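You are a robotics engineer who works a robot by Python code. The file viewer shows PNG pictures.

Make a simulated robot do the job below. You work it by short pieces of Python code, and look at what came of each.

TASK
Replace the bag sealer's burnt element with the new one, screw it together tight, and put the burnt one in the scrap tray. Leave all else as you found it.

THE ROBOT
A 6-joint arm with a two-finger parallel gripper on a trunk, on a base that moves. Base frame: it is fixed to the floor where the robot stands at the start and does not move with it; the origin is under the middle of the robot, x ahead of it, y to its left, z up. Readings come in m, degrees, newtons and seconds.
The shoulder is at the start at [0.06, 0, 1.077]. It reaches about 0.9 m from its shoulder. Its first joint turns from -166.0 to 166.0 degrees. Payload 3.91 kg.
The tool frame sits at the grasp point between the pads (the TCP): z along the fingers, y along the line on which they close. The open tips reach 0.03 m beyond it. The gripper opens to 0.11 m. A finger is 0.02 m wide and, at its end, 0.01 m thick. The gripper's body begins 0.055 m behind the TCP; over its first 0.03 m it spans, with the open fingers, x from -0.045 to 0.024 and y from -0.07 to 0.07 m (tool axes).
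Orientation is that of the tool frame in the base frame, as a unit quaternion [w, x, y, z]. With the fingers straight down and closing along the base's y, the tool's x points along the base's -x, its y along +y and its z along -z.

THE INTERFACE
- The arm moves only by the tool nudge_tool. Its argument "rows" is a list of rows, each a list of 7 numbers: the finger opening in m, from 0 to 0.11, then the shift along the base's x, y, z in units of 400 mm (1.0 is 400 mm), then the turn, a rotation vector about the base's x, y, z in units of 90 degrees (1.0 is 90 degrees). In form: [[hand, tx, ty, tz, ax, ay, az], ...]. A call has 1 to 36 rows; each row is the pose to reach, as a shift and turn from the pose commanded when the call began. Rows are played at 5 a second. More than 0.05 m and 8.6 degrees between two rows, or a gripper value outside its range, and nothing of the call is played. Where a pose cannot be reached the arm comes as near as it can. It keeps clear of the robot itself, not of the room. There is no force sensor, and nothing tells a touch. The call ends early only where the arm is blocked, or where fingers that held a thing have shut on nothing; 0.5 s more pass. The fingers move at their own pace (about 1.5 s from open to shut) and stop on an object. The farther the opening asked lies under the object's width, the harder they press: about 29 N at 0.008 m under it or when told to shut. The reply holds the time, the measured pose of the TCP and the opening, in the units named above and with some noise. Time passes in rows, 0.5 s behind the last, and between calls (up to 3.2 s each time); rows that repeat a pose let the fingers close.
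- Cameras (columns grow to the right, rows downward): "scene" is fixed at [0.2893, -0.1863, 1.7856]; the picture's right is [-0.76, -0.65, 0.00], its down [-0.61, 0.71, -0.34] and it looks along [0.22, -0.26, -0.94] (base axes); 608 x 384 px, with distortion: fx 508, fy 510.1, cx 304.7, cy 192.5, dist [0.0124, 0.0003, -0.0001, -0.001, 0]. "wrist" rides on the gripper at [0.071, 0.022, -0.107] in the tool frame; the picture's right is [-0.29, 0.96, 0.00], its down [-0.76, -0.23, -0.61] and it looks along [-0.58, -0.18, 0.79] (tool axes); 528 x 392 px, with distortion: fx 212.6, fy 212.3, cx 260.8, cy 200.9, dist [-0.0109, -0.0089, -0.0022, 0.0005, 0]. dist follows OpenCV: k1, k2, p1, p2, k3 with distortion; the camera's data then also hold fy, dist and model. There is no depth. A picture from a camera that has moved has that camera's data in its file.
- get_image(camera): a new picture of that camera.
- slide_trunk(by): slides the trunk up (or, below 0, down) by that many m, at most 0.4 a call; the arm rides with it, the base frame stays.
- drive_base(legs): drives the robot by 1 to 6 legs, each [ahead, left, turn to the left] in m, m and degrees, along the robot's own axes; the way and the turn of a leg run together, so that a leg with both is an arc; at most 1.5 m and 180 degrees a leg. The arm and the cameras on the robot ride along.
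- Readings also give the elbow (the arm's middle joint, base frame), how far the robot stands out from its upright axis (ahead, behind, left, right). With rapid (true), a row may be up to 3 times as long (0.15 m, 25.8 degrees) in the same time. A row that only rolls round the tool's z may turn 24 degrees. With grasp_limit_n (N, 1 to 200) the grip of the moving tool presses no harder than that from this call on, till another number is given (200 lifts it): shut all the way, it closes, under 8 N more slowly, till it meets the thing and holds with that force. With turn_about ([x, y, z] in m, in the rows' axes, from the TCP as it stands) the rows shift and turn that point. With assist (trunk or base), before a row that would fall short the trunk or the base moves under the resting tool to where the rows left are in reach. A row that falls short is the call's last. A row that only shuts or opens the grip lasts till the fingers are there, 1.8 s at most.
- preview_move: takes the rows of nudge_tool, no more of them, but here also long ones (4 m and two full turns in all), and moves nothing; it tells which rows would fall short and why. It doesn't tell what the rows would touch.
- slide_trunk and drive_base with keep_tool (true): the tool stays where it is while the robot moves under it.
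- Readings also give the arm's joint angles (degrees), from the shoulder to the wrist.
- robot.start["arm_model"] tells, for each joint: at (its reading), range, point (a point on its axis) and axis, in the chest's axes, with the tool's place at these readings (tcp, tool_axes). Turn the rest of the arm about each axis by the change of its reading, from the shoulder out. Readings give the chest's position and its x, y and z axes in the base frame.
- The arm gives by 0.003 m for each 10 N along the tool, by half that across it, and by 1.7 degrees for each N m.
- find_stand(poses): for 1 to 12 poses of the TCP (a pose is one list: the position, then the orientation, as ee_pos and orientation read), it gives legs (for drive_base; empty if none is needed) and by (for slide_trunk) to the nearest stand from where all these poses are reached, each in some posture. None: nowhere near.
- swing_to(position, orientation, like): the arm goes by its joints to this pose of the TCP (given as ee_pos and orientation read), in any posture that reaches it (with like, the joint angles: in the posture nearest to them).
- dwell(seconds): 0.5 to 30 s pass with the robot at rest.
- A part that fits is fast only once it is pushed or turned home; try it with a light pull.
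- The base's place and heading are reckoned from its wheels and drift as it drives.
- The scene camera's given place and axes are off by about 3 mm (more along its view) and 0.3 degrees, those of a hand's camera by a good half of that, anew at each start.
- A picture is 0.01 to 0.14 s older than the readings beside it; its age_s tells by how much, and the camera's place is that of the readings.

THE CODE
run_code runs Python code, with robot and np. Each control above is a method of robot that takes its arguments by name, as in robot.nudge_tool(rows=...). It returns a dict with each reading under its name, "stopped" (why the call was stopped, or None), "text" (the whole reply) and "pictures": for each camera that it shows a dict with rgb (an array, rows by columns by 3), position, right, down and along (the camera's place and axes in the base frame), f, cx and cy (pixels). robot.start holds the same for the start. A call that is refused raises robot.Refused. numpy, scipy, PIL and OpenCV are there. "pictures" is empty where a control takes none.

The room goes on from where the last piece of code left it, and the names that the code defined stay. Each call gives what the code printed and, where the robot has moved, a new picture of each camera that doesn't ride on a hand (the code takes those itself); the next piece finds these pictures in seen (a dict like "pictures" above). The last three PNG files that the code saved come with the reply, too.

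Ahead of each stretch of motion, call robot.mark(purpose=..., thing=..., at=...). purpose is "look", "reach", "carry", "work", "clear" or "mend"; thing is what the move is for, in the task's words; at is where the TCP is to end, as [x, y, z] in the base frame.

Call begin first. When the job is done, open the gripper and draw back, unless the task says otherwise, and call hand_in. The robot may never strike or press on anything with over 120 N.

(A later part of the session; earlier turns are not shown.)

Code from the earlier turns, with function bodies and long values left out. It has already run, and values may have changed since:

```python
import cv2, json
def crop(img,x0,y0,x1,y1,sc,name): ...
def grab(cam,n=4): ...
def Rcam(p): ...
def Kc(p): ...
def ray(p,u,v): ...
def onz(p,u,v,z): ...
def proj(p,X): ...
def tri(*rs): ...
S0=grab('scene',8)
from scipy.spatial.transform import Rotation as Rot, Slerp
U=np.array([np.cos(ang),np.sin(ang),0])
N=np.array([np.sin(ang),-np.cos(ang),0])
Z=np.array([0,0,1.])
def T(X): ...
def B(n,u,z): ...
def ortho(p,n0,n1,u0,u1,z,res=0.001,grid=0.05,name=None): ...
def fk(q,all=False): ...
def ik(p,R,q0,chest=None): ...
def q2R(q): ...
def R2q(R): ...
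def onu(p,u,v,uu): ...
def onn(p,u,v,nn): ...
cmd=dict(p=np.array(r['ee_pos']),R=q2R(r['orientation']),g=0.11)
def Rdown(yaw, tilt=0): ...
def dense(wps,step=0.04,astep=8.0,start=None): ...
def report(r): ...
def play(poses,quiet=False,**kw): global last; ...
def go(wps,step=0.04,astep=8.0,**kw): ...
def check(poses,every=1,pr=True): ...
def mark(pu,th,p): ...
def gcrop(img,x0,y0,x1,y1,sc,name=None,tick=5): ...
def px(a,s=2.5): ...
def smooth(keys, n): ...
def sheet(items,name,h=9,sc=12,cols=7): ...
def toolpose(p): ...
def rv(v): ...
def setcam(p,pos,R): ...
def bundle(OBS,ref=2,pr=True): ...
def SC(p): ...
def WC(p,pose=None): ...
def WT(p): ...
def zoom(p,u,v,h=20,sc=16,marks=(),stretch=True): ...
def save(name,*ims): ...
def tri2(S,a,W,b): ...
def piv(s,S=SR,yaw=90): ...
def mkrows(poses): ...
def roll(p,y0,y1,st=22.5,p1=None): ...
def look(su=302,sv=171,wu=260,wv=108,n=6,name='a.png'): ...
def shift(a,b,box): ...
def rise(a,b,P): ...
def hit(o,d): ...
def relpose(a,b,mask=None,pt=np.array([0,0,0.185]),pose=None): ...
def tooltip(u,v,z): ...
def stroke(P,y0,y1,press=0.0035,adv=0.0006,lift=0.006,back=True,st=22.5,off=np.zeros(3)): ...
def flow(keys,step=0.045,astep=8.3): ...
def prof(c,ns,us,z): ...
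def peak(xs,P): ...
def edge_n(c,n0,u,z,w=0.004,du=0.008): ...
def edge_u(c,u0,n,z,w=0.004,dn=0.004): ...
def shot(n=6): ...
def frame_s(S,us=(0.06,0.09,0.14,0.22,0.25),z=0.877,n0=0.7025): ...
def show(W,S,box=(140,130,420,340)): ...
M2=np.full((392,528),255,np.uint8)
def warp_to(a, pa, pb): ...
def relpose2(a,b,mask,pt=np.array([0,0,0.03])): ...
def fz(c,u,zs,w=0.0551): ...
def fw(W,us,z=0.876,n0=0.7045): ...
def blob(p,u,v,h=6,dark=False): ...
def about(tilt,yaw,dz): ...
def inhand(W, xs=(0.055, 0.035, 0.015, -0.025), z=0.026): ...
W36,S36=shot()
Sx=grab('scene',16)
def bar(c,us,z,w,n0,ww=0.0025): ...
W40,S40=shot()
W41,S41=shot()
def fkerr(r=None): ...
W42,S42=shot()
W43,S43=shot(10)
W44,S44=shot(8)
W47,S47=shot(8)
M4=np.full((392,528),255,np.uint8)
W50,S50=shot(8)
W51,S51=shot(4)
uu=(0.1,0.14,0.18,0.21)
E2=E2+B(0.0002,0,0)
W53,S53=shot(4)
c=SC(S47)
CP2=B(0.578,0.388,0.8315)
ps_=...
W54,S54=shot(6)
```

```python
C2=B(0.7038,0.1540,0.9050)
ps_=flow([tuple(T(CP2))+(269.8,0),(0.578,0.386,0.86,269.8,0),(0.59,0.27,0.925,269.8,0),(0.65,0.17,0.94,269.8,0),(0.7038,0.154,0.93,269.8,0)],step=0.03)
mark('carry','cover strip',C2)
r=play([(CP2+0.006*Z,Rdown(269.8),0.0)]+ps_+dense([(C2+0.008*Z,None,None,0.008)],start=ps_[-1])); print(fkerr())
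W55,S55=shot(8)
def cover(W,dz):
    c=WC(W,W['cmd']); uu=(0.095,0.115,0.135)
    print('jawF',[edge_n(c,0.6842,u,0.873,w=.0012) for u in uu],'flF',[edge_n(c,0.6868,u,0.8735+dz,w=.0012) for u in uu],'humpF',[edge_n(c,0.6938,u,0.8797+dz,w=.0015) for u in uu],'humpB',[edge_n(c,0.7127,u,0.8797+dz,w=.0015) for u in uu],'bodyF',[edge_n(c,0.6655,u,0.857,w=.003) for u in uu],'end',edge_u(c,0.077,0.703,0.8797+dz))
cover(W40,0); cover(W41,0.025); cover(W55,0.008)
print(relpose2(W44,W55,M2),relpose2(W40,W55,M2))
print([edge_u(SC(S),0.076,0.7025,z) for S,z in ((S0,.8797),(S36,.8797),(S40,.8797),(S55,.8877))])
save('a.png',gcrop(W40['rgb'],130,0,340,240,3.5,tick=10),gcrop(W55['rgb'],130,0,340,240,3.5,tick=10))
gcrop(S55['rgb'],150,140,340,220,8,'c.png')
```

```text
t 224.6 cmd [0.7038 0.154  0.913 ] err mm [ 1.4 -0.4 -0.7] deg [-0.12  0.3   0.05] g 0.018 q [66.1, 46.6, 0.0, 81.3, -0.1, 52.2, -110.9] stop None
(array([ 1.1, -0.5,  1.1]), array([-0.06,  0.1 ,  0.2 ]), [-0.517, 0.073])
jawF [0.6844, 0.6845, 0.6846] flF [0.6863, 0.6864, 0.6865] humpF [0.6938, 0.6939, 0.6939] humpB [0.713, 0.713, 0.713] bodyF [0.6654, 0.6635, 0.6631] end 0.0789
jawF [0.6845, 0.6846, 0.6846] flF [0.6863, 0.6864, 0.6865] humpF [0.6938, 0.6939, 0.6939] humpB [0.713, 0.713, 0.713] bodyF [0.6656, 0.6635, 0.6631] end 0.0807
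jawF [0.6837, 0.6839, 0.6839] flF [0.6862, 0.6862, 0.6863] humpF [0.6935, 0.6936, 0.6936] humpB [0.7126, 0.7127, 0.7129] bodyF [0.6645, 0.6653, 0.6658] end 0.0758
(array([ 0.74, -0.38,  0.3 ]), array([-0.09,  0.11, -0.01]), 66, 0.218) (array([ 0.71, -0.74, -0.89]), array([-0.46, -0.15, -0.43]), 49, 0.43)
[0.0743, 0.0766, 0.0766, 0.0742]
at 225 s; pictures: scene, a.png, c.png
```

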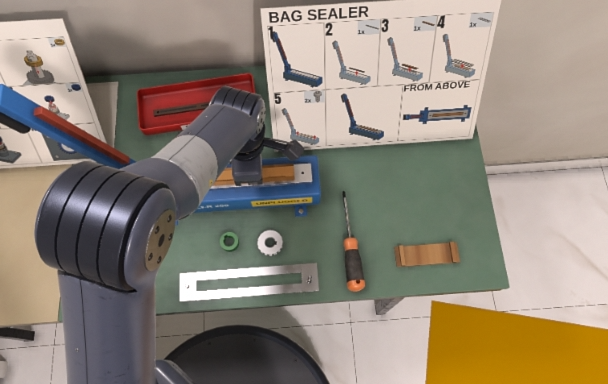

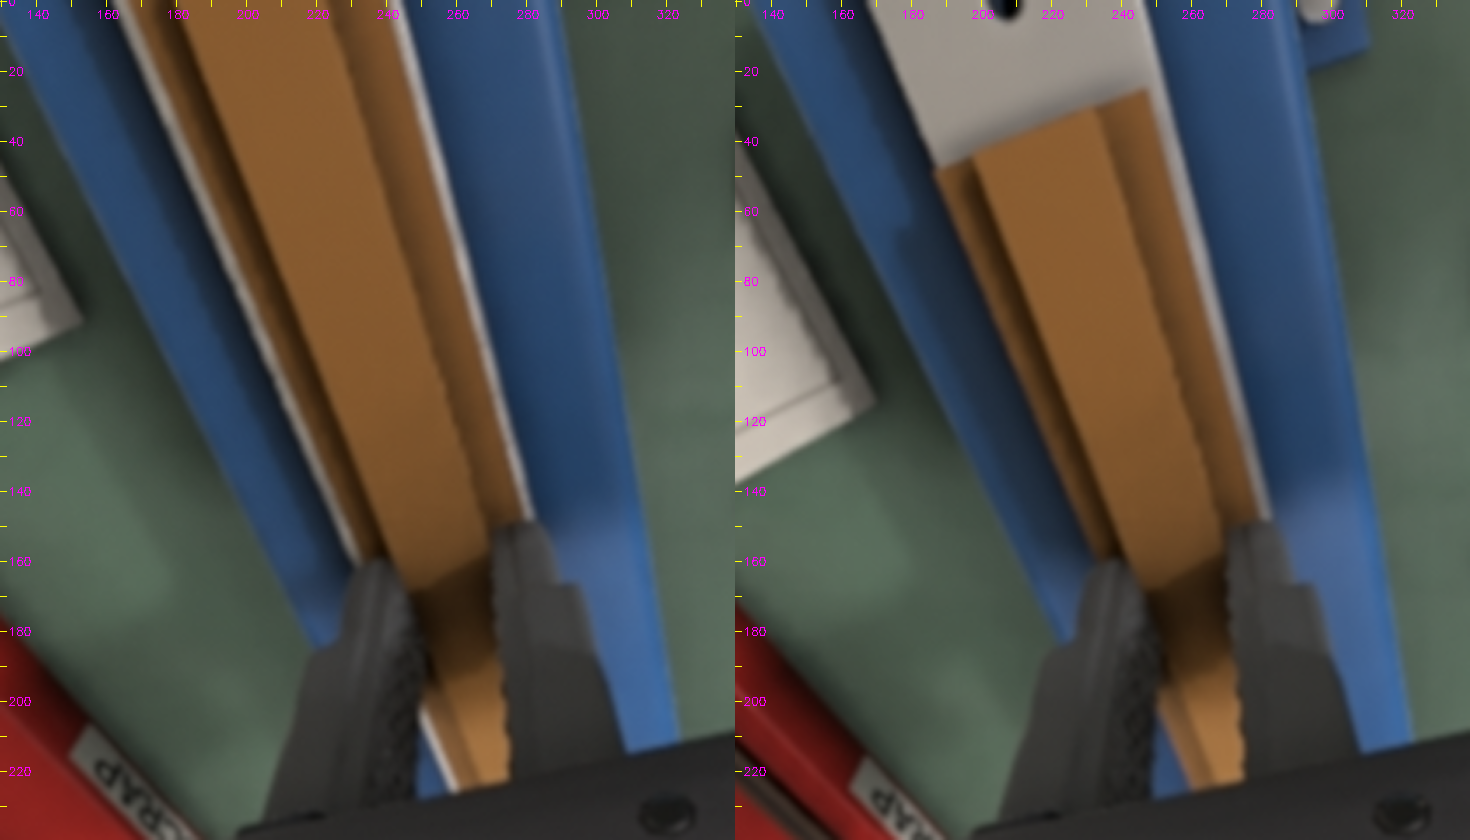

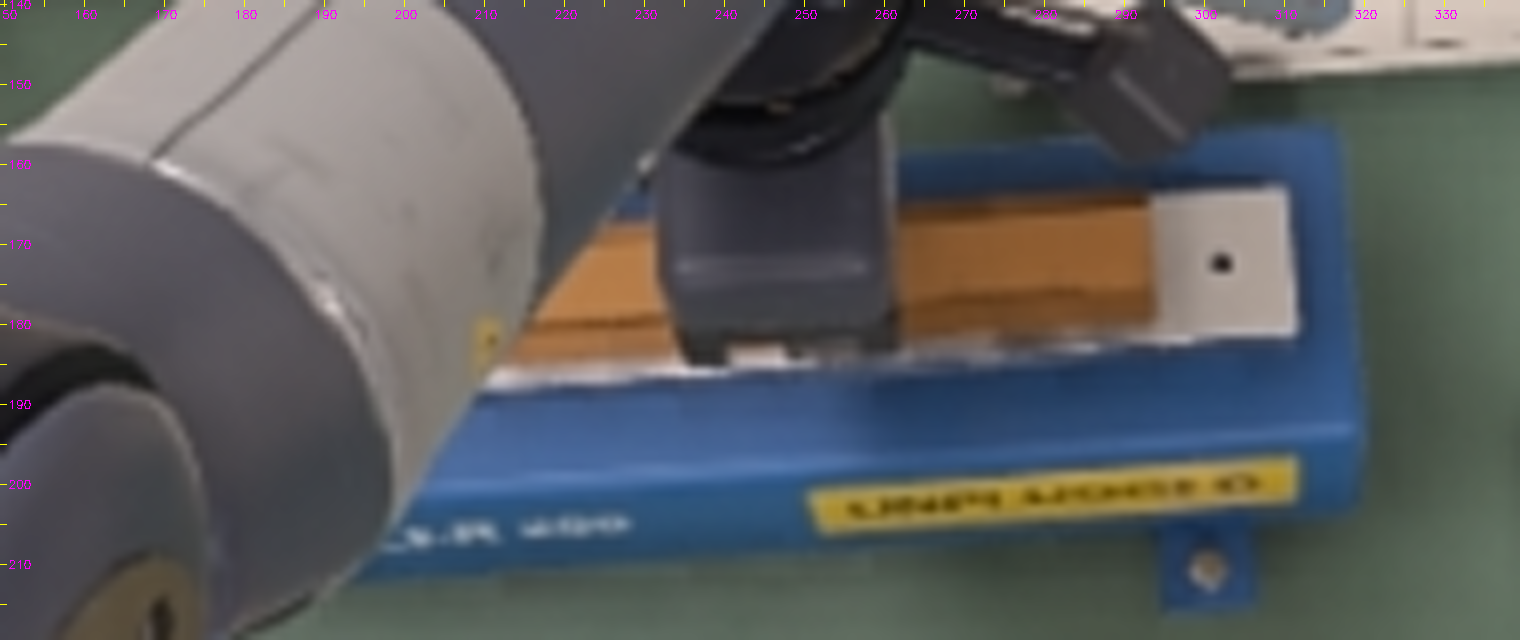

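```python
C3=C2+B(0,0.0021,0)
r=go([(C3+0.006*Z,None,None),(C3-0.003*Z,None,None,0.0025)]); print(fkerr())
W56,S56=shot(8); W56['cmd']=(C3,cmd['R'])
cover(W56,0); print(relpose2(W44,W56,M2),relpose2(W55,W56,M2),shift(W55,W56,(185,25,255,70)))
print([edge_u(SC(S),0.076,0.7025,z) for S,z in ((S36,.8797),(S56,.8797))])
save('a.png',gcrop(W40['rgb'],130,0,340,240,3.5,tick=10),gcrop(W56['rgb'],130,0,340,240,3.5,tick=10))
```

```text
t 225.8 cmd [0.7038 0.1561 0.902 ] err mm [0.4 0.2 3.4] deg [0.09 0.21 0.16] g 0.018 q [65.9, 47.4, 0.0, 81.6, 0.0, 51.1, -110.7] stop None
(array([ 1.2, -0.5,  4. ]), array([0.02, 0.08, 0.14]), [-0.517, 0.073])
jawF [0.6835, 0.6837, 0.6837] flF [0.6862, 0.6862, 0.6863] humpF [0.6934, 0.6937, 0.6936] humpB [0.7126, 0.7127, 0.7129] bodyF [0.6644, 0.6629, 0.6656] end 0.078
(array([0.95, 0.09, 0.86]), array([-0.1 ,  0.2 ,  0.06]), 66, 0.174) (array([-0.03,  0.49,  0.54]), array([ 0.06, -0.06,  0.05]), 50, 0.134) [-0.5458  1.0463  0.9386]
[0.0766, 0.0765]
at 226 s; pictures: scene, a.png
```

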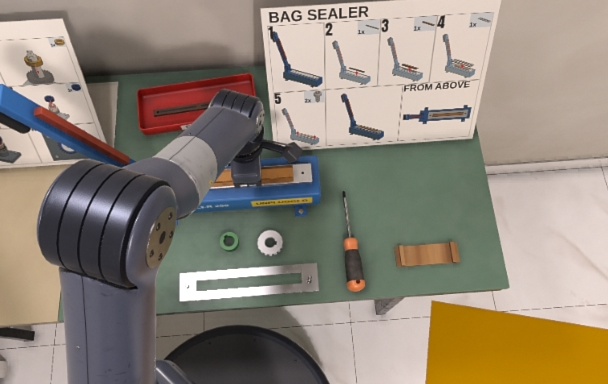

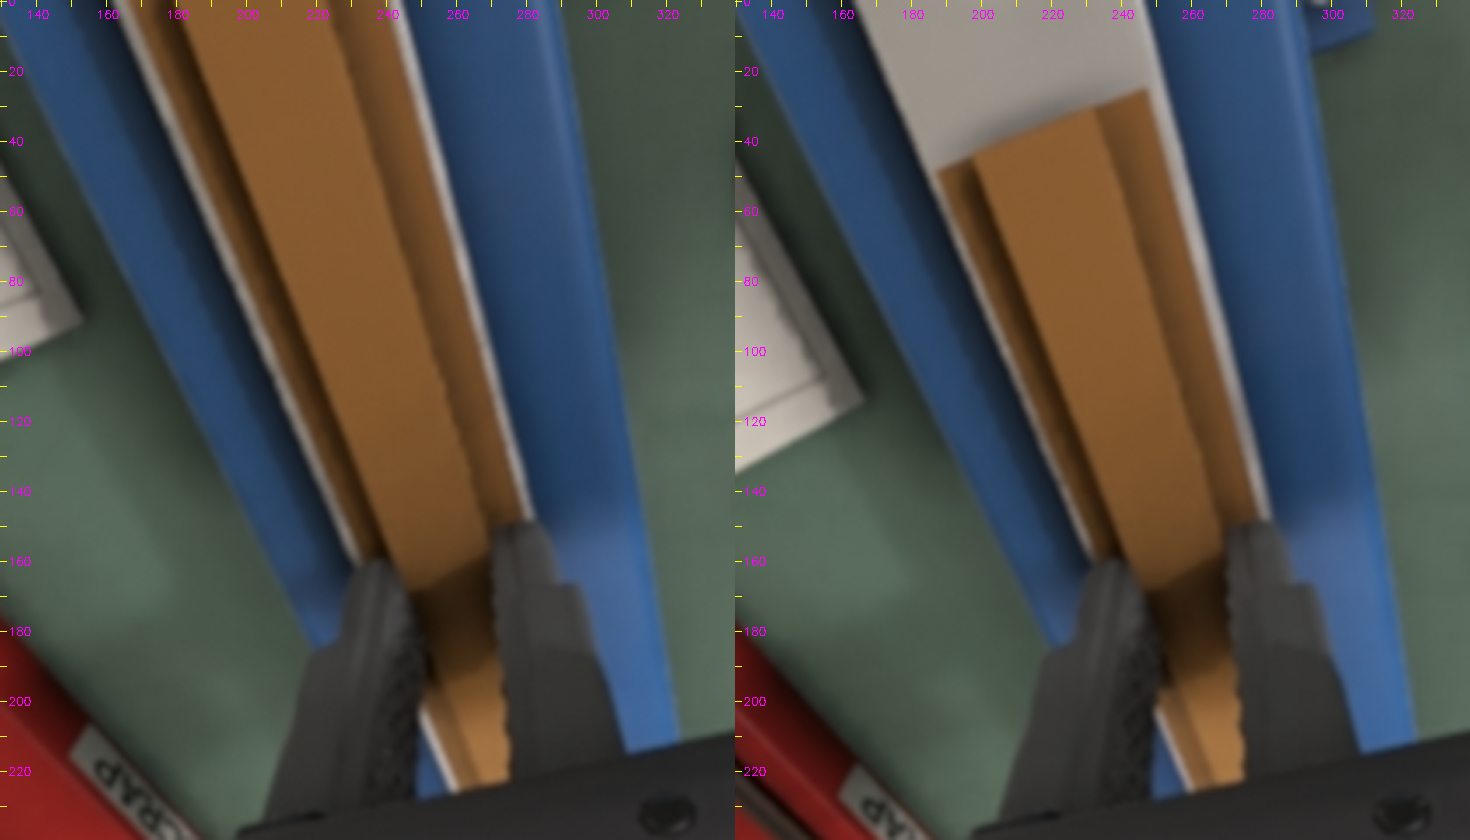

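```python
mark('clear','cover strip',C3+0.025*Z)
r=play([(C3-0.0005*Z,cmd['R'],0.0),(C3-0.0005*Z,cmd['R'],0.029)])
xs=onz(SC(S54),308.7,279,0.806); print(T(xs))
ps_=flow([tuple(T(cmd['p']))+(269.8,0,0.029),(0.7038,0.1561,0.925,269.8,0,0.029),(0.60,0.10,0.925,262,-6,0.03),(0.505,0.04,0.86,250,-15,0.03)],step=0.035)
mark('mend','right screw',xs+0.025*Z)
r=play(ps_); print(fkerr())
W57,S57=shot(10); m=proj(WC(W57,W57['cmd']),xs)
show(W57,S57,(150,140,400,320)); save('b.png',zoom(W57,*m[0],h=20,sc=20,marks=m))
```

```text
t 226.5 cmd [0.7038 0.1561 0.9045] err mm [-1.2 -0.2  1.7] deg [0.09 0.21 0.16] g 0.0286 q [65.9, 47.3, 0.0, 81.8, 0.0, 51.1, -110.7] stop None
[0.5094 0.0601 0.806 ]
t 229.2 cmd [0.505 0.04  0.86 ] err mm [1.4 1.7 0.4] deg [ 0.18  0.2  -0.22] g 0.0291 q [99.7, 46.5, 0.0, 97.6, 17.2, 46.0, -137.5] stop None
(array([1.3, 0.2, 1.9]), array([ 0.09,  0.12, -0.12]), [-0.517, 0.073])
at 229 s; pictures: scene, a.png, c.png, b.png
```

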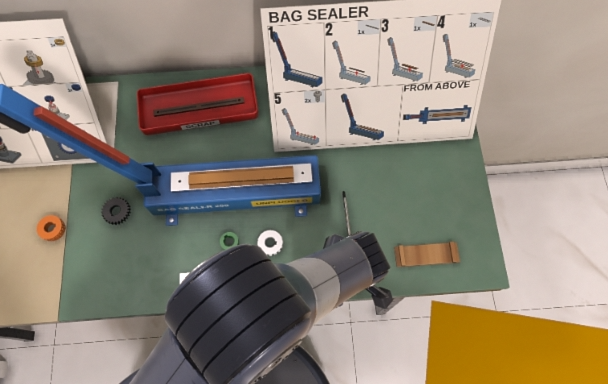

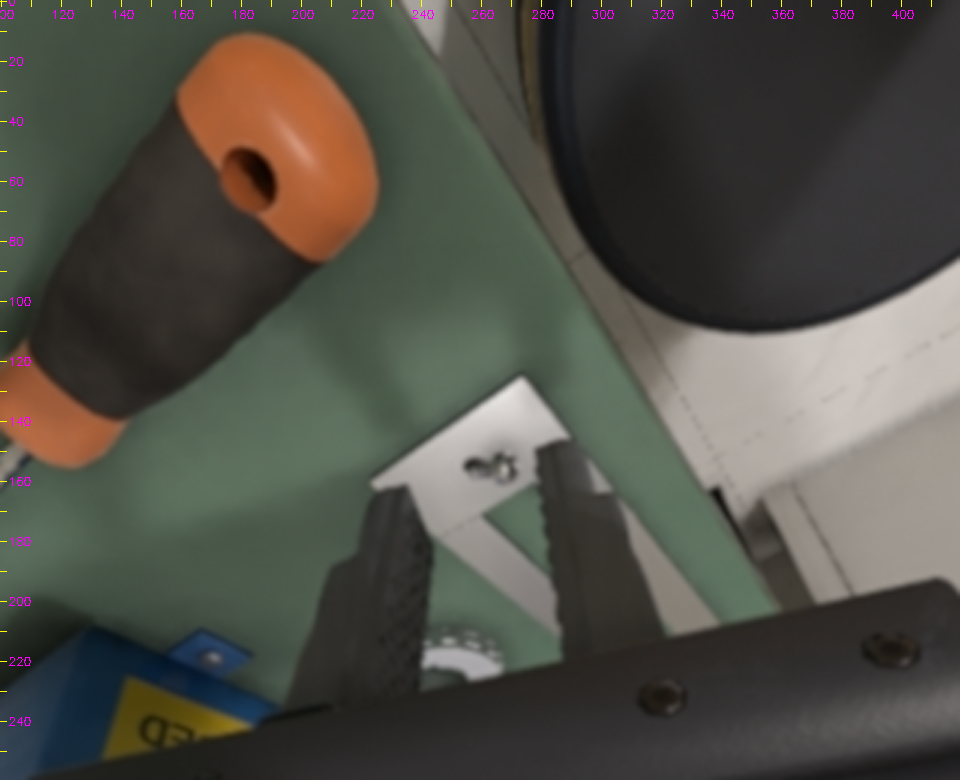

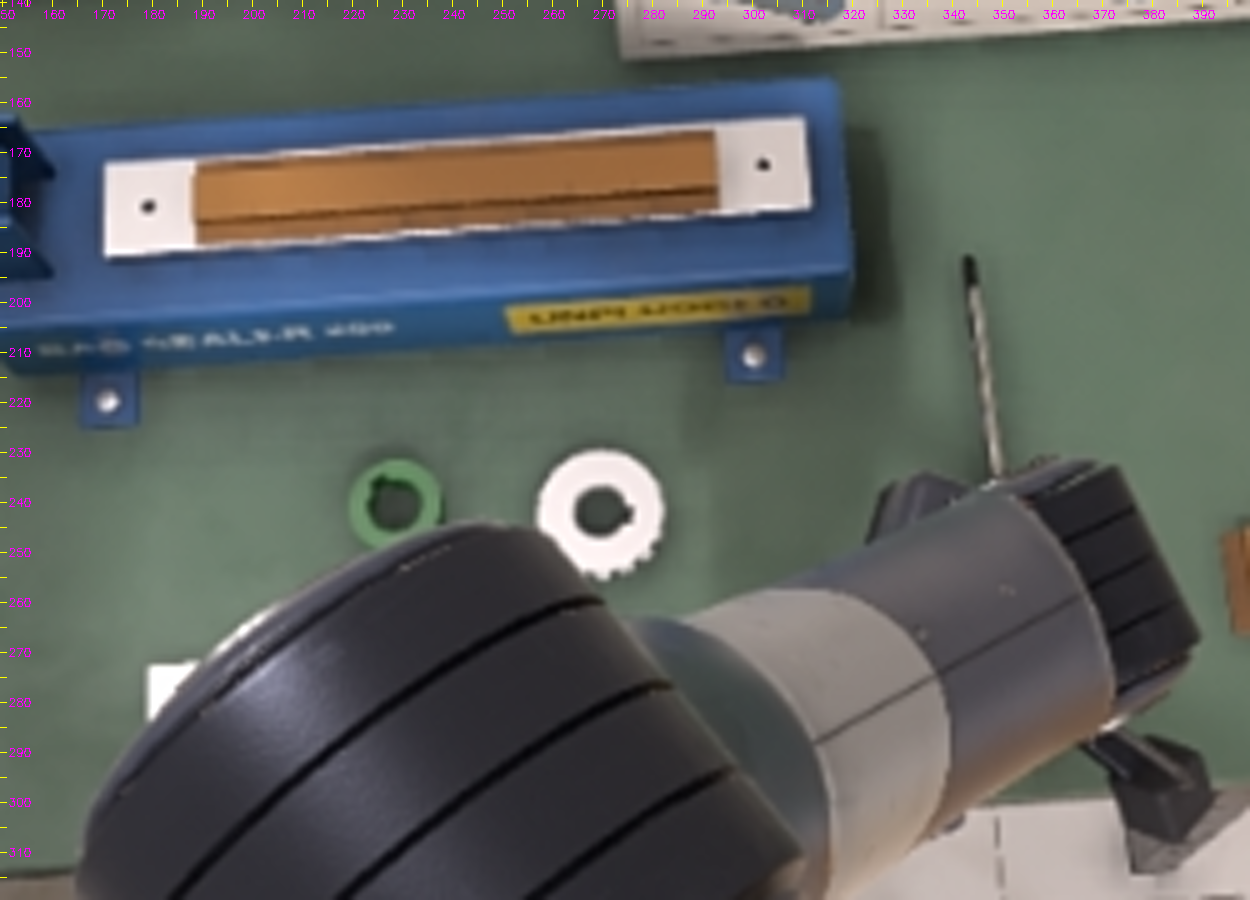

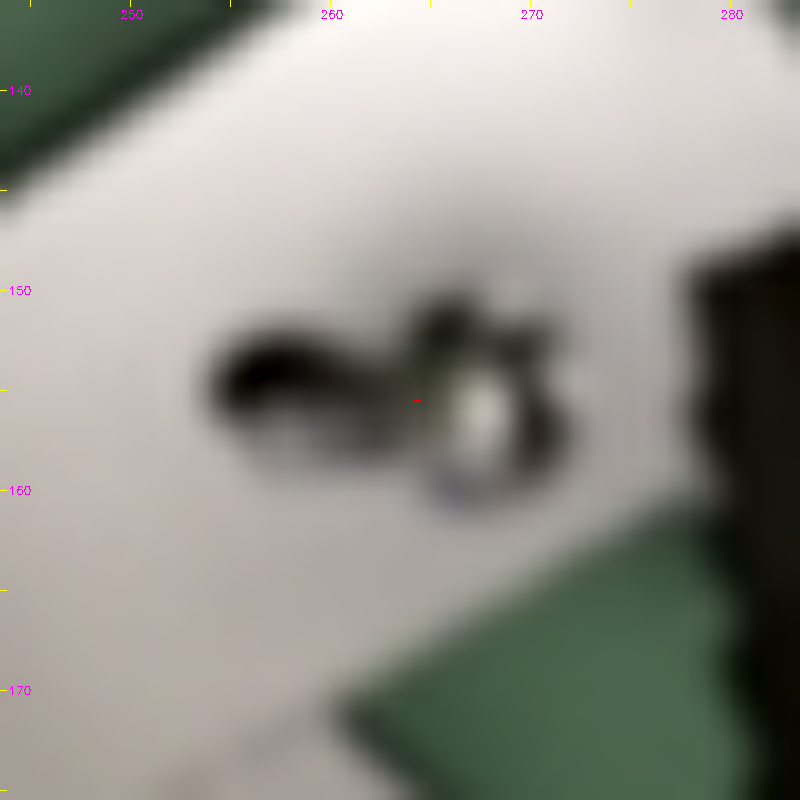

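```python
c=WC(W57,W57['cmd']); cs=SC(Sx)
for z in (0.799,0.802,0.805):
    a,b=edge_n(c,0.4885,0.051,z,du=.003),edge_n(c,0.5435,0.047,z,du=.001); print(z,a,b,round(b-a,4),edge_u(c,0.0425,0.51,z,dn=.012),edge_u(c,0.075,0.517,z,w=.003),T(onz(c,257.4,154.9,z)),'| scene',bar(cs,(0.051,0.1,0.18,0.3),z,0.055,0.515),edge_u(cs,0.0425,0.515,z,dn=.02),edge_u(cs,0.311,0.515,z,dn=.02))
for n,a,b in [('head',(308.3,280.8),(267.4,155.8)),('tip',(309.6,275.6),(256.0,156.8)),('cF',(318.4,290.1),(273.6,124.2)),('cB',(316.3,262.3),(222.2,160.9))]:
    X,e=tri(ray(cs,*a),ray(c,*b)); print(n,T(X),e)
def screw_pts(tip,ax):
    ax=ax/np.linalg.norm(ax); e1=np.cross(ax,U); e1/=np.linalg.norm(e1); e2=np.cross(ax,e1); th=np.linspace(0,2*np.pi,25)
    return [tip+ax*s+r*(np.cos(th)[:,None]*e1+np.sin(th)[:,None]*e2) for s,r in ((0,.0025),(.008,.0025),(.008,.00475),(.0103,.00475),(.0117,.003))]
def overlay(p,cam,curves,u,v,h=14,sc=24):
    im=zoom(p,u,v,h,sc); x0=int(round(u))-h;y0=int(round(v))-h
    for C in curves:
        q=(proj(cam,C)-[x0,y0]+.5)*sc; cv2.polylines(im,[q.astype(np.int32)],False,(255,0,0),1)
    return im
def axv(az,el): return np.cos(np.radians(el))*(np.cos(np.radians(az))*N+np.sin(np.radians(az))*U)+np.sin(np.radians(el))*Z
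hole=onz(c,257.4,154.9,0.802); ax=axv(166,20); head=onz(c,267.4,155.8,0.802+0.005); tip=head-ax*0.0095; print(T(hole),T(head),T(tip))
offs=B(0.0003,0.0,0)
save('b.png',overlay(W57,c,screw_pts(tip,ax),264,155),overlay(Sx,cs,screw_pts(tip,ax),309,279,h=7,sc=48))
```

```text
0.799 0.4891 0.5442 0.0551 0.0453 0.0771 [0.5167 0.0607 0.799 ] | scene [(0.0544, 0.5146), (0.054, 0.5148), (0.0546, 0.5148), (0.0542, 0.5144)] 0.0427 0.3097
0.802 0.4884 0.5424 0.054 0.0436 0.075 [0.5153 0.0586 0.802 ] | scene [(0.0544, 0.5141), (0.0538, 0.5143), (0.0545, 0.5142), (0.0541, 0.514)] 0.0428 0.309
0.805 0.4876 0.5405 0.0529 0.0418 0.0728 [0.514  0.0565 0.805 ] | scene [(0.0544, 0.5137), (0.0539, 0.5138), (0.0544, 0.5138), (0.0542, 0.5136)] 0.0429 0.3084
head [0.5064 0.0609 0.8075] [0.0006, 0.0006]
tip [0.5162 0.0578 0.8045] [0.0001, 0.0001]
cF [0.4879 0.043  0.8018] [0.0003, 0.0003]
cB [0.5411 0.0427 0.8046] [0.0002, 0.0002]
[0.5153 0.0586 0.802 ] [0.5072 0.0612 0.807 ] [0.5159 0.0591 0.8038]
at 229 s; pictures: b.png
```

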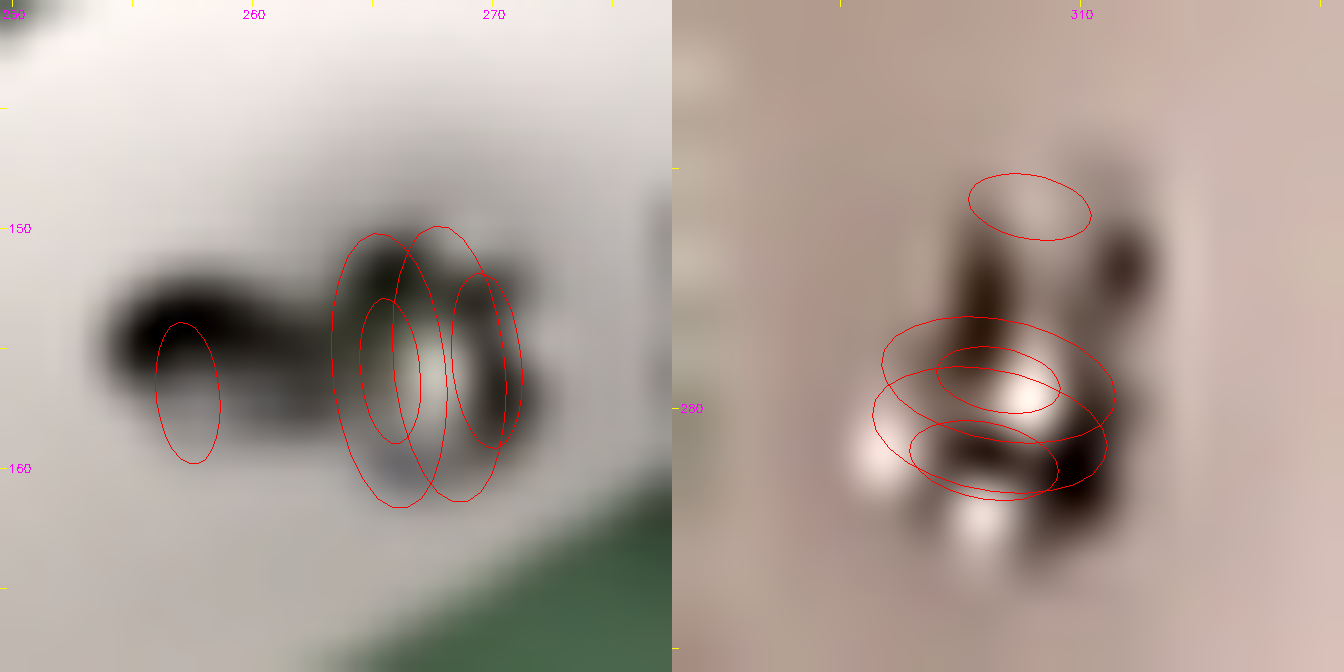

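```python
HD=B(0.5070,0.0612,0.8072); hT=np.array([0.0064,0,0.027])
for tl in (-62,-55):
    Rp=Rdown(164,tl); pp=HD-Rp@hT+0.012*Z
    ps_=flow([(0.505,0.04,0.86,250,-15,0.03),(0.49,0.055,0.86,205,-42,0.025),tuple(T(pp))+(164,tl,0.02)])
    check(ps_,4); print(T(pp),robot.preview_move(rows=mkrows(ps_+[(pp-0.012*Z,Rp,0.02)]))['text'])
```

```text
0 [ 102.   47.    0.   98.   23.   47. -138.] 0.0 elb [0.38  0.121 1.347] wr [ 0.471 -0.019  1.053]
4 [ 112.   49.    0.  105.   51.   48. -145.] 0.0 elb [0.345 0.094 1.339] wr [ 0.392 -0.018  1.025]
8 [ 119.   54.    0.  118.   93.   51. -169.] 0.0 elb [0.322 0.064 1.318] wr [0.328 0.043 0.981]
9 [ 120.   56.    0.  120.  101.   53. -172.] 0.0415 elb [0.322 0.056 1.308] wr [0.321 0.058 0.971]
10 [ 120.   57.    0.  121.  108.   56. -172.] 0.1124 elb [0.324 0.049 1.299] wr [0.319 0.068 0.963]
11 [ 119.   59.    0.  122.  115.   59. -172.] 0.1837 elb [0.329 0.044 1.29 ] wr [0.318 0.08  0.955]
[0.487  0.0669 0.8375] would fall short: row 10, 11, 12, 13 (row 10: joint 6 at its end (1 is at the shoulder); short by 0.004 m and 3.0 degrees; another posture of the arm reaches the last pose; with assist the robot looks for a place from which the rows are in reach)
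0 [ 102.   47.    0.   98.   23.   48. -138.] 0.0 elb [0.38  0.121 1.346] wr [ 0.471 -0.02   1.053]
4 [ 112.   49.    0.  104.   50.   49. -145.] 0.0 elb [0.345 0.093 1.338] wr [ 0.393 -0.021  1.024]
8 [ 118.   52.    0.  117.   91.   48. -166.] 0.0 elb [0.327 0.073 1.326] wr [0.337 0.041 0.99 ]
9 [ 118.   54.    0.  121.  103.   49. -172.] 0.0103 elb [0.329 0.066 1.317] wr [0.33  0.062 0.98 ]
10 [ 117.   54.    0.  122.  110.   51. -172.] 0.0701 elb [0.333 0.064 1.313] wr [0.33  0.073 0.976]
11 [ 116.   55.    0.  124.  119.   52. -172.] 0.1278 elb [0.341 0.063 1.309] wr [0.333 0.086 0.973]
[0.4893 0.0663 0.8399] would fall short: row 11, 12, 13 (row 11: joint 6 at its end (1 is at the shoulder); short by 0.006 m and 8.0 degrees; another posture of the arm reaches the last pose; with assist the robot looks for a place from which the rows are in reach)
at 229 s; pictures: scene
```

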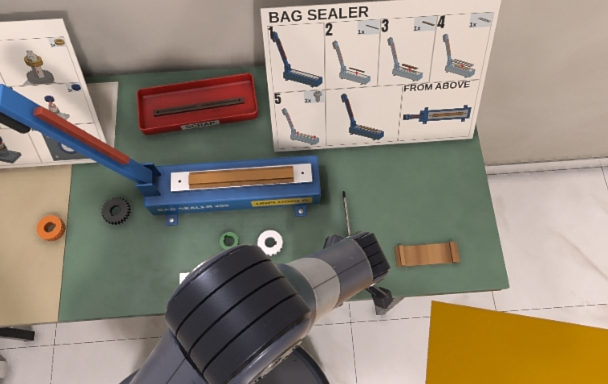

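```python
def resample(fine,step=0.04,astep=8.2):
    p,R=cmd['p'],cmd['R']; c=[]
    for q in fine:
        c.append(max(np.linalg.norm(q[0]-p)/step,np.degrees(Rot.from_matrix(q[1]@R.T).magnitude())/astep)); p,R=q[0],q[1]
    c[0]=c[1]; c=np.cumsum(c); n=int(np.ceil(c[-1]))
    return [fine[min(len(fine)-1,int(np.searchsorted(c,c[-1]*i/n)))] for i in range(1,n)]+[fine[-1]]
hT=np.array([-0.0064,0,0.027]); Rp=Rdown(-16,62); pp=HD-Rp@hT+0.012*Z
fine=smooth([(0.505,0.04,0.86,250,-15,0.029),(0.49,0.055,0.86,205,-42,0.025),tuple(T(pp))+(164,-62,0.02)],600)
fine=[(p,R@rv([0,0,np.radians(140+40*min(1,i/450))]),g) for i,(p,R,g) in enumerate(fine)]
ps_=[(cmd['p'],cmd['R']@rv([0,0,np.radians(140*i/6)]),cmd['g']) for i in range(1,7)]+resample(fine)
rt=[(HD+0.012*Z-Rdown(-16,t)@hT,Rdown(-16,t),0.0) for t in np.linspace(55,-9,9)]
check(ps_+[(pp-0.012*Z,Rp,0.02)]+rt,3); print(np.abs(ps_[-1][1]-Rp).max(),robot.preview_move(rows=mkrows(ps_+[(pp-0.012*Z,Rp,0.02)]+rt))['text'])
```

```text
0 [ 100.   47.    0.   98.   17.   46. -115.] 0.0 elb [0.388 0.13  1.349] wr [ 0.487 -0.01   1.058]
3 [100.  47.   0.  98.  17.  46. -45.] 0.0 elb [0.388 0.129 1.349] wr [ 0.487 -0.01   1.058]
6 [101.  47.   0.  98.  21.  47.   5.] 0.0 elb [0.383 0.124 1.347] wr [ 0.476 -0.016  1.055]
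9 [107.  48.   0. 100.  34.  49.  13.] 0.0 elb [0.366 0.109 1.343] wr [ 0.439 -0.026  1.043]
12 [112.  49.   0. 104.  49.  48.  17.] 0.0 elb [0.347 0.095 1.34 ] wr [ 0.397 -0.02   1.027]
15 [116.  50.   0. 110.  68.  48.  17.] 0.0 elb [0.33  0.083 1.334] wr [0.358 0.004 1.008]
18 [119.  54.   0. 118.  93.  51.  11.] 0.0 elb [0.322 0.064 1.317] wr [0.328 0.044 0.981]
21 [118.  65.   0. 126. 128.  69. -10.] 0.0 elb [0.342 0.025 1.257] wr [0.313 0.117 0.934]
24 [111.  53.   0. 127. 131.  47.  -0.] 0.0 elb [0.361 0.079 1.318] wr [0.348 0.107 0.982]
27 [ 99.  43.   0. 119.  92.  14.  53.] 0.0 elb [0.38  0.146 1.364] wr [0.425 0.085 1.035]
30 [ 90.  45.   0. 104.  -1.  32. 152.] 0.0 elb [0.414 0.161 1.355] wr [0.517 0.058 1.051]
31 [ 88.  48.   0.  99.  -6.  42. 158.] 0.0 elb [0.43  0.159 1.344] wr [0.548 0.049 1.047]
1.1102230246251565e-16 every row is in reach
at 229 s; pictures: scene
```

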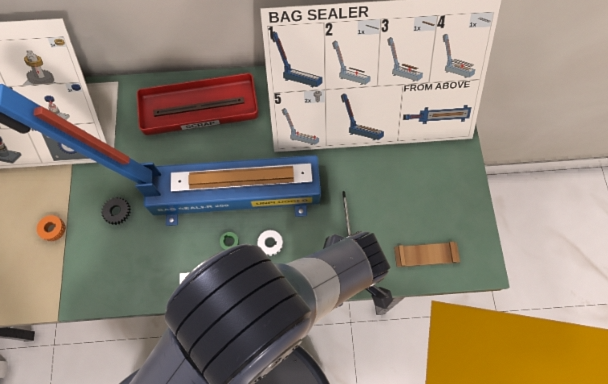

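```python
mark('mend','right screw',pp-0.012*Z)
r=play(ps_); print(fkerr())
W58,S58=shot(10); c=WC(W58,W58['cmd']); m=proj(c,HD)
show(W58,S58,(150,140,400,340))
save('b.png',overlay(W58,c,screw_pts(HD-axv(164,19)*0.0095,axv(164,19)),*m[0],h=18,sc=20),zoom(W58,*m[0],h=18,sc=20))
print(edge_n(c,0.5425,0.06,0.802),edge_u(c,0.043,0.53,0.802),edge_n(c,0.5425,0.12,0.802))
```

```text
t 234.0 cmd [0.487  0.0669 0.8375] err mm [-0.3  1.3 -0.4] deg [ 0.15  0.29 -0.05] g 0.0201 q [117.7, 64.7, 0.0, 126.4, 127.7, 68.2, -9.9] stop None
(array([0.4, 0.3, 1.4]), array([ 0.1 ,  0.24, -0.06]), [-0.517, 0.073])
0.543 0.0456 0.5431
at 234 s; pictures: scene, a.png, c.png, b.png
```

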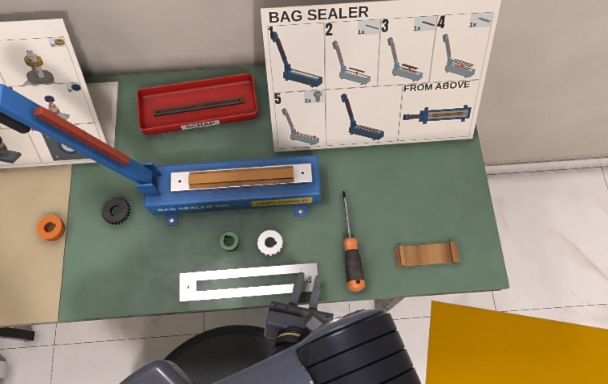

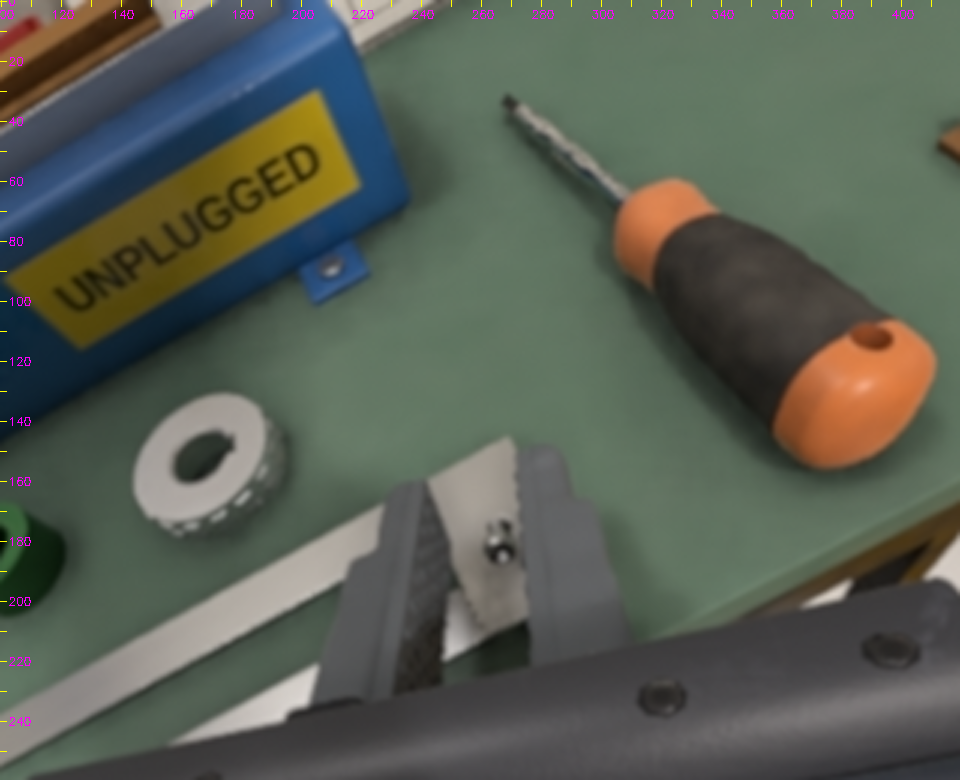

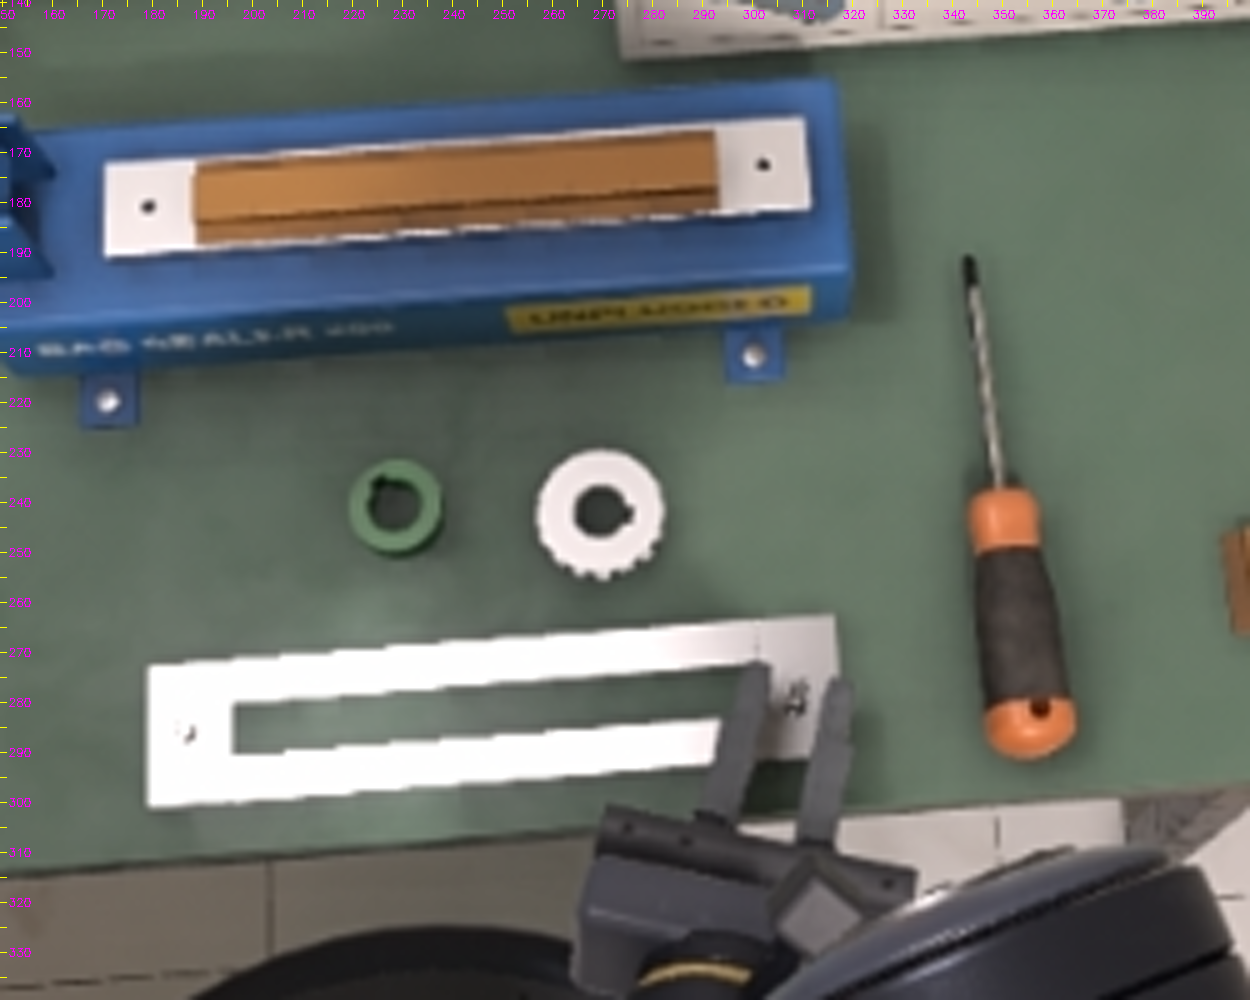

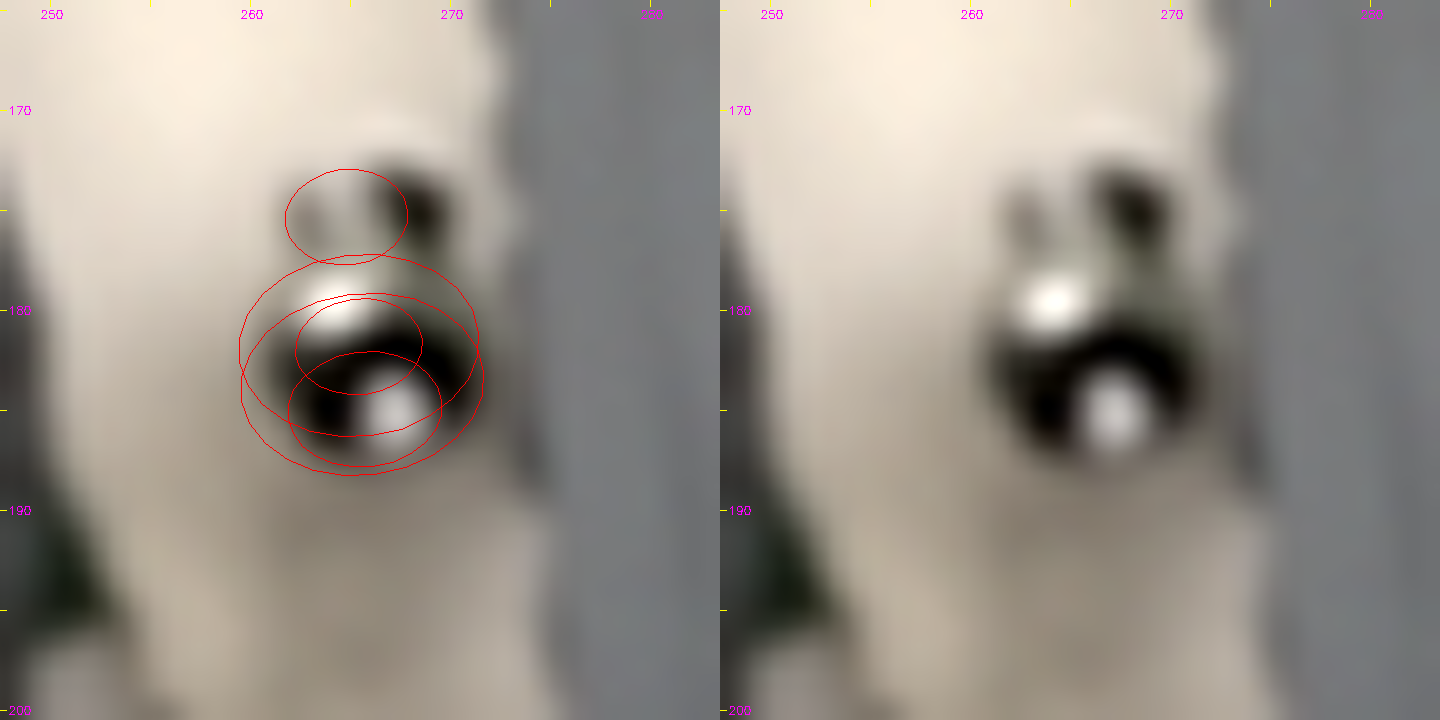

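```python
pg=pp-0.0125*Z
r=go([(pg,None,0.017,0.004),(None,None,0.0)],grasp_limit_n=7); print(fkerr())
W59,S59=shot(8); c=WC(W59,W59['cmd']); m=proj(c,HD)
save('b.png',overlay(W59,c,screw_pts(HD-axv(164,19)*0.0095,axv(164,19)),*m[0],h=18,sc=15),zoom(W59,*m[0],h=18,sc=15),zoom(S59,308,280,h=18,sc=15))
```

```text
t 236.0 cmd [0.487  0.0669 0.825 ] err mm [-1.2 -0.5  0.8] deg [ 0.07 -0.14  0.32] g 0.0083 q [117.9, 67.6, 0.0, 125.1, 127.8, 69.5, -11.2] stop None
(array([0.3, 0.5, 1.6]), array([ 0.06, -0.15,  0.04]), [-0.517, 0.073])
at 236 s; pictures: scene, b.png
```

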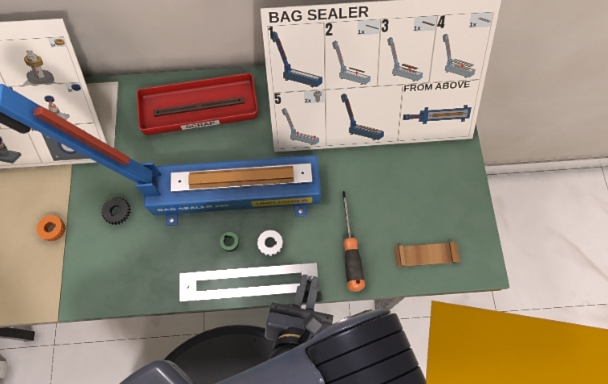

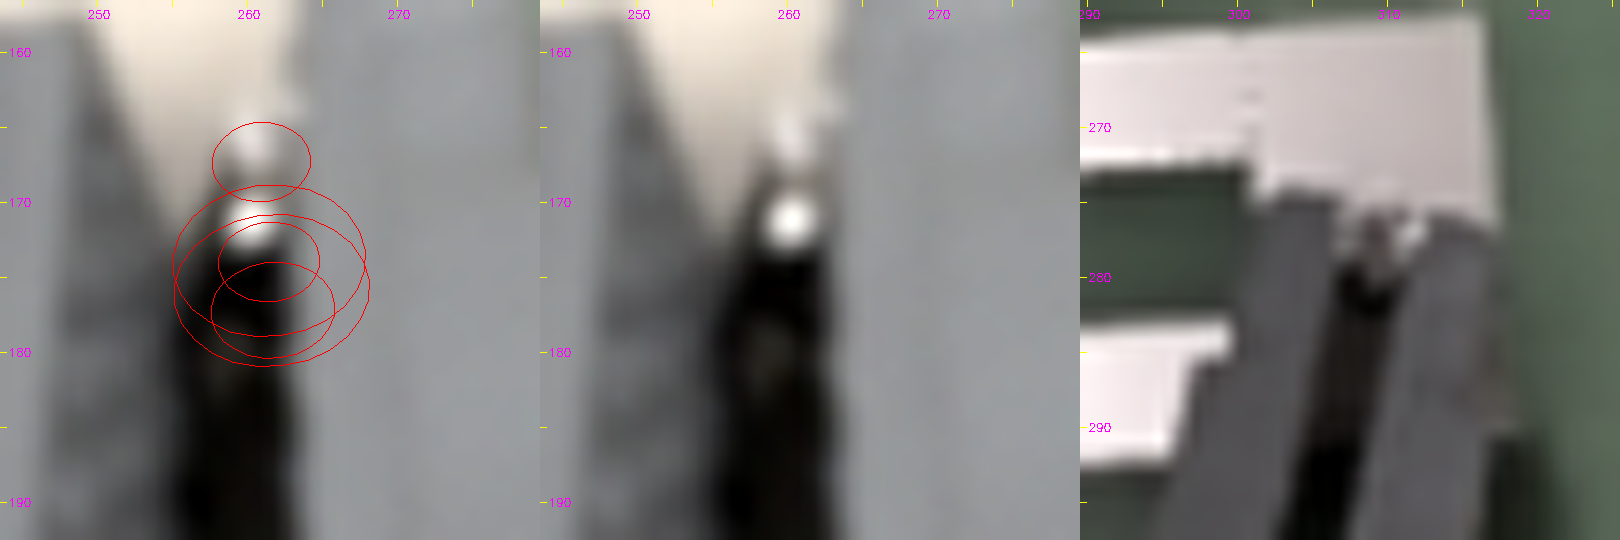

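```python
hT=cmd['R'].T@(HD-cmd['p']); print(hT); HOLE=B(0.5156,0.0588,0.802)
fine=smooth([tuple(T(HD))+(-16,62),tuple(T(HD)+[0,0,0.008])+(-15,60),tuple(T(HOLE)+[-0.003,0,0.024])+(35,28),tuple(T(HOLE)+[0,0,0.019])+(88,-8),tuple(T(HOLE)+[0,0,0.0145])+(90,-9)],900)
fine=[(p-R@hT,R,0.0) for p,R,g in fine]
ps_=[(cmd['p']+0.004*Z,cmd['R'],0.0)]+resample(fine,0.008,7.5); check(ps_,4)
r=play(ps_,grasp_limit_n=12); print(fkerr())
W60,S60=shot(12); c=WC(W60,W60['cmd']); hd=cmd['p']+cmd['R']@hT; m=proj(c,hd)
th=np.linspace(0,2*np.pi,25); circ=lambda X,r: X+r*(np.cos(th)[:,None]*N+np.sin(th)[:,None]*U)
save('b.png',overlay(W60,c,screw_pts(hd-0.009*Z,Z)+[circ(HOLE,0.003)],*m[0],h=18,sc=20),zoom(W60,*m[0],h=18,sc=20))
show(W60,S60,(150,140,400,340))
```

```text
[-0.006   0.      0.0268]
0 [117.  67.   0. 125. 128.  69. -11.] 0.0 elb [0.343 0.021 1.247] wr [0.313 0.117 0.925]
4 [115.  52.   0. 120. 102.  45.  11.] 0.0 elb [0.338 0.075 1.323] wr [0.344 0.059 0.986]
8 [109.  48.   0. 108.  58.  40.  39.] 0.0 elb [0.354 0.103 1.342] wr [0.402 0.005 1.023]
12 [100.  46.   0. 102.  27.  39.  53.] 0.0 elb [0.385 0.132 1.351] wr [0.473 0.01  1.049]
16 [ 90.  44.   0. 105.   1.  32.  61.] 0.0 elb [0.41  0.165 1.359] wr [0.516 0.061 1.056]
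19 [ 85.  44.   0. 110. -19.  22.  67.] 0.0 elb [0.422 0.179 1.359] wr [0.516 0.101 1.044]
t 240.6 cmd [0.5156 0.0689 0.842 ] err mm [0.2 0.7 1.1] deg [-0.01  0.11 -0.03] g 0.0082 q [85.5, 43.9, 0.0, 109.8, -18.7, 21.5, 66.9] stop None
(array([0.6, 0.1, 1.3]), array([ 0.06, -0.09, -0.12]), [-0.517, 0.073])
at 241 s; pictures: scene, b.png, a.png, c.png
```

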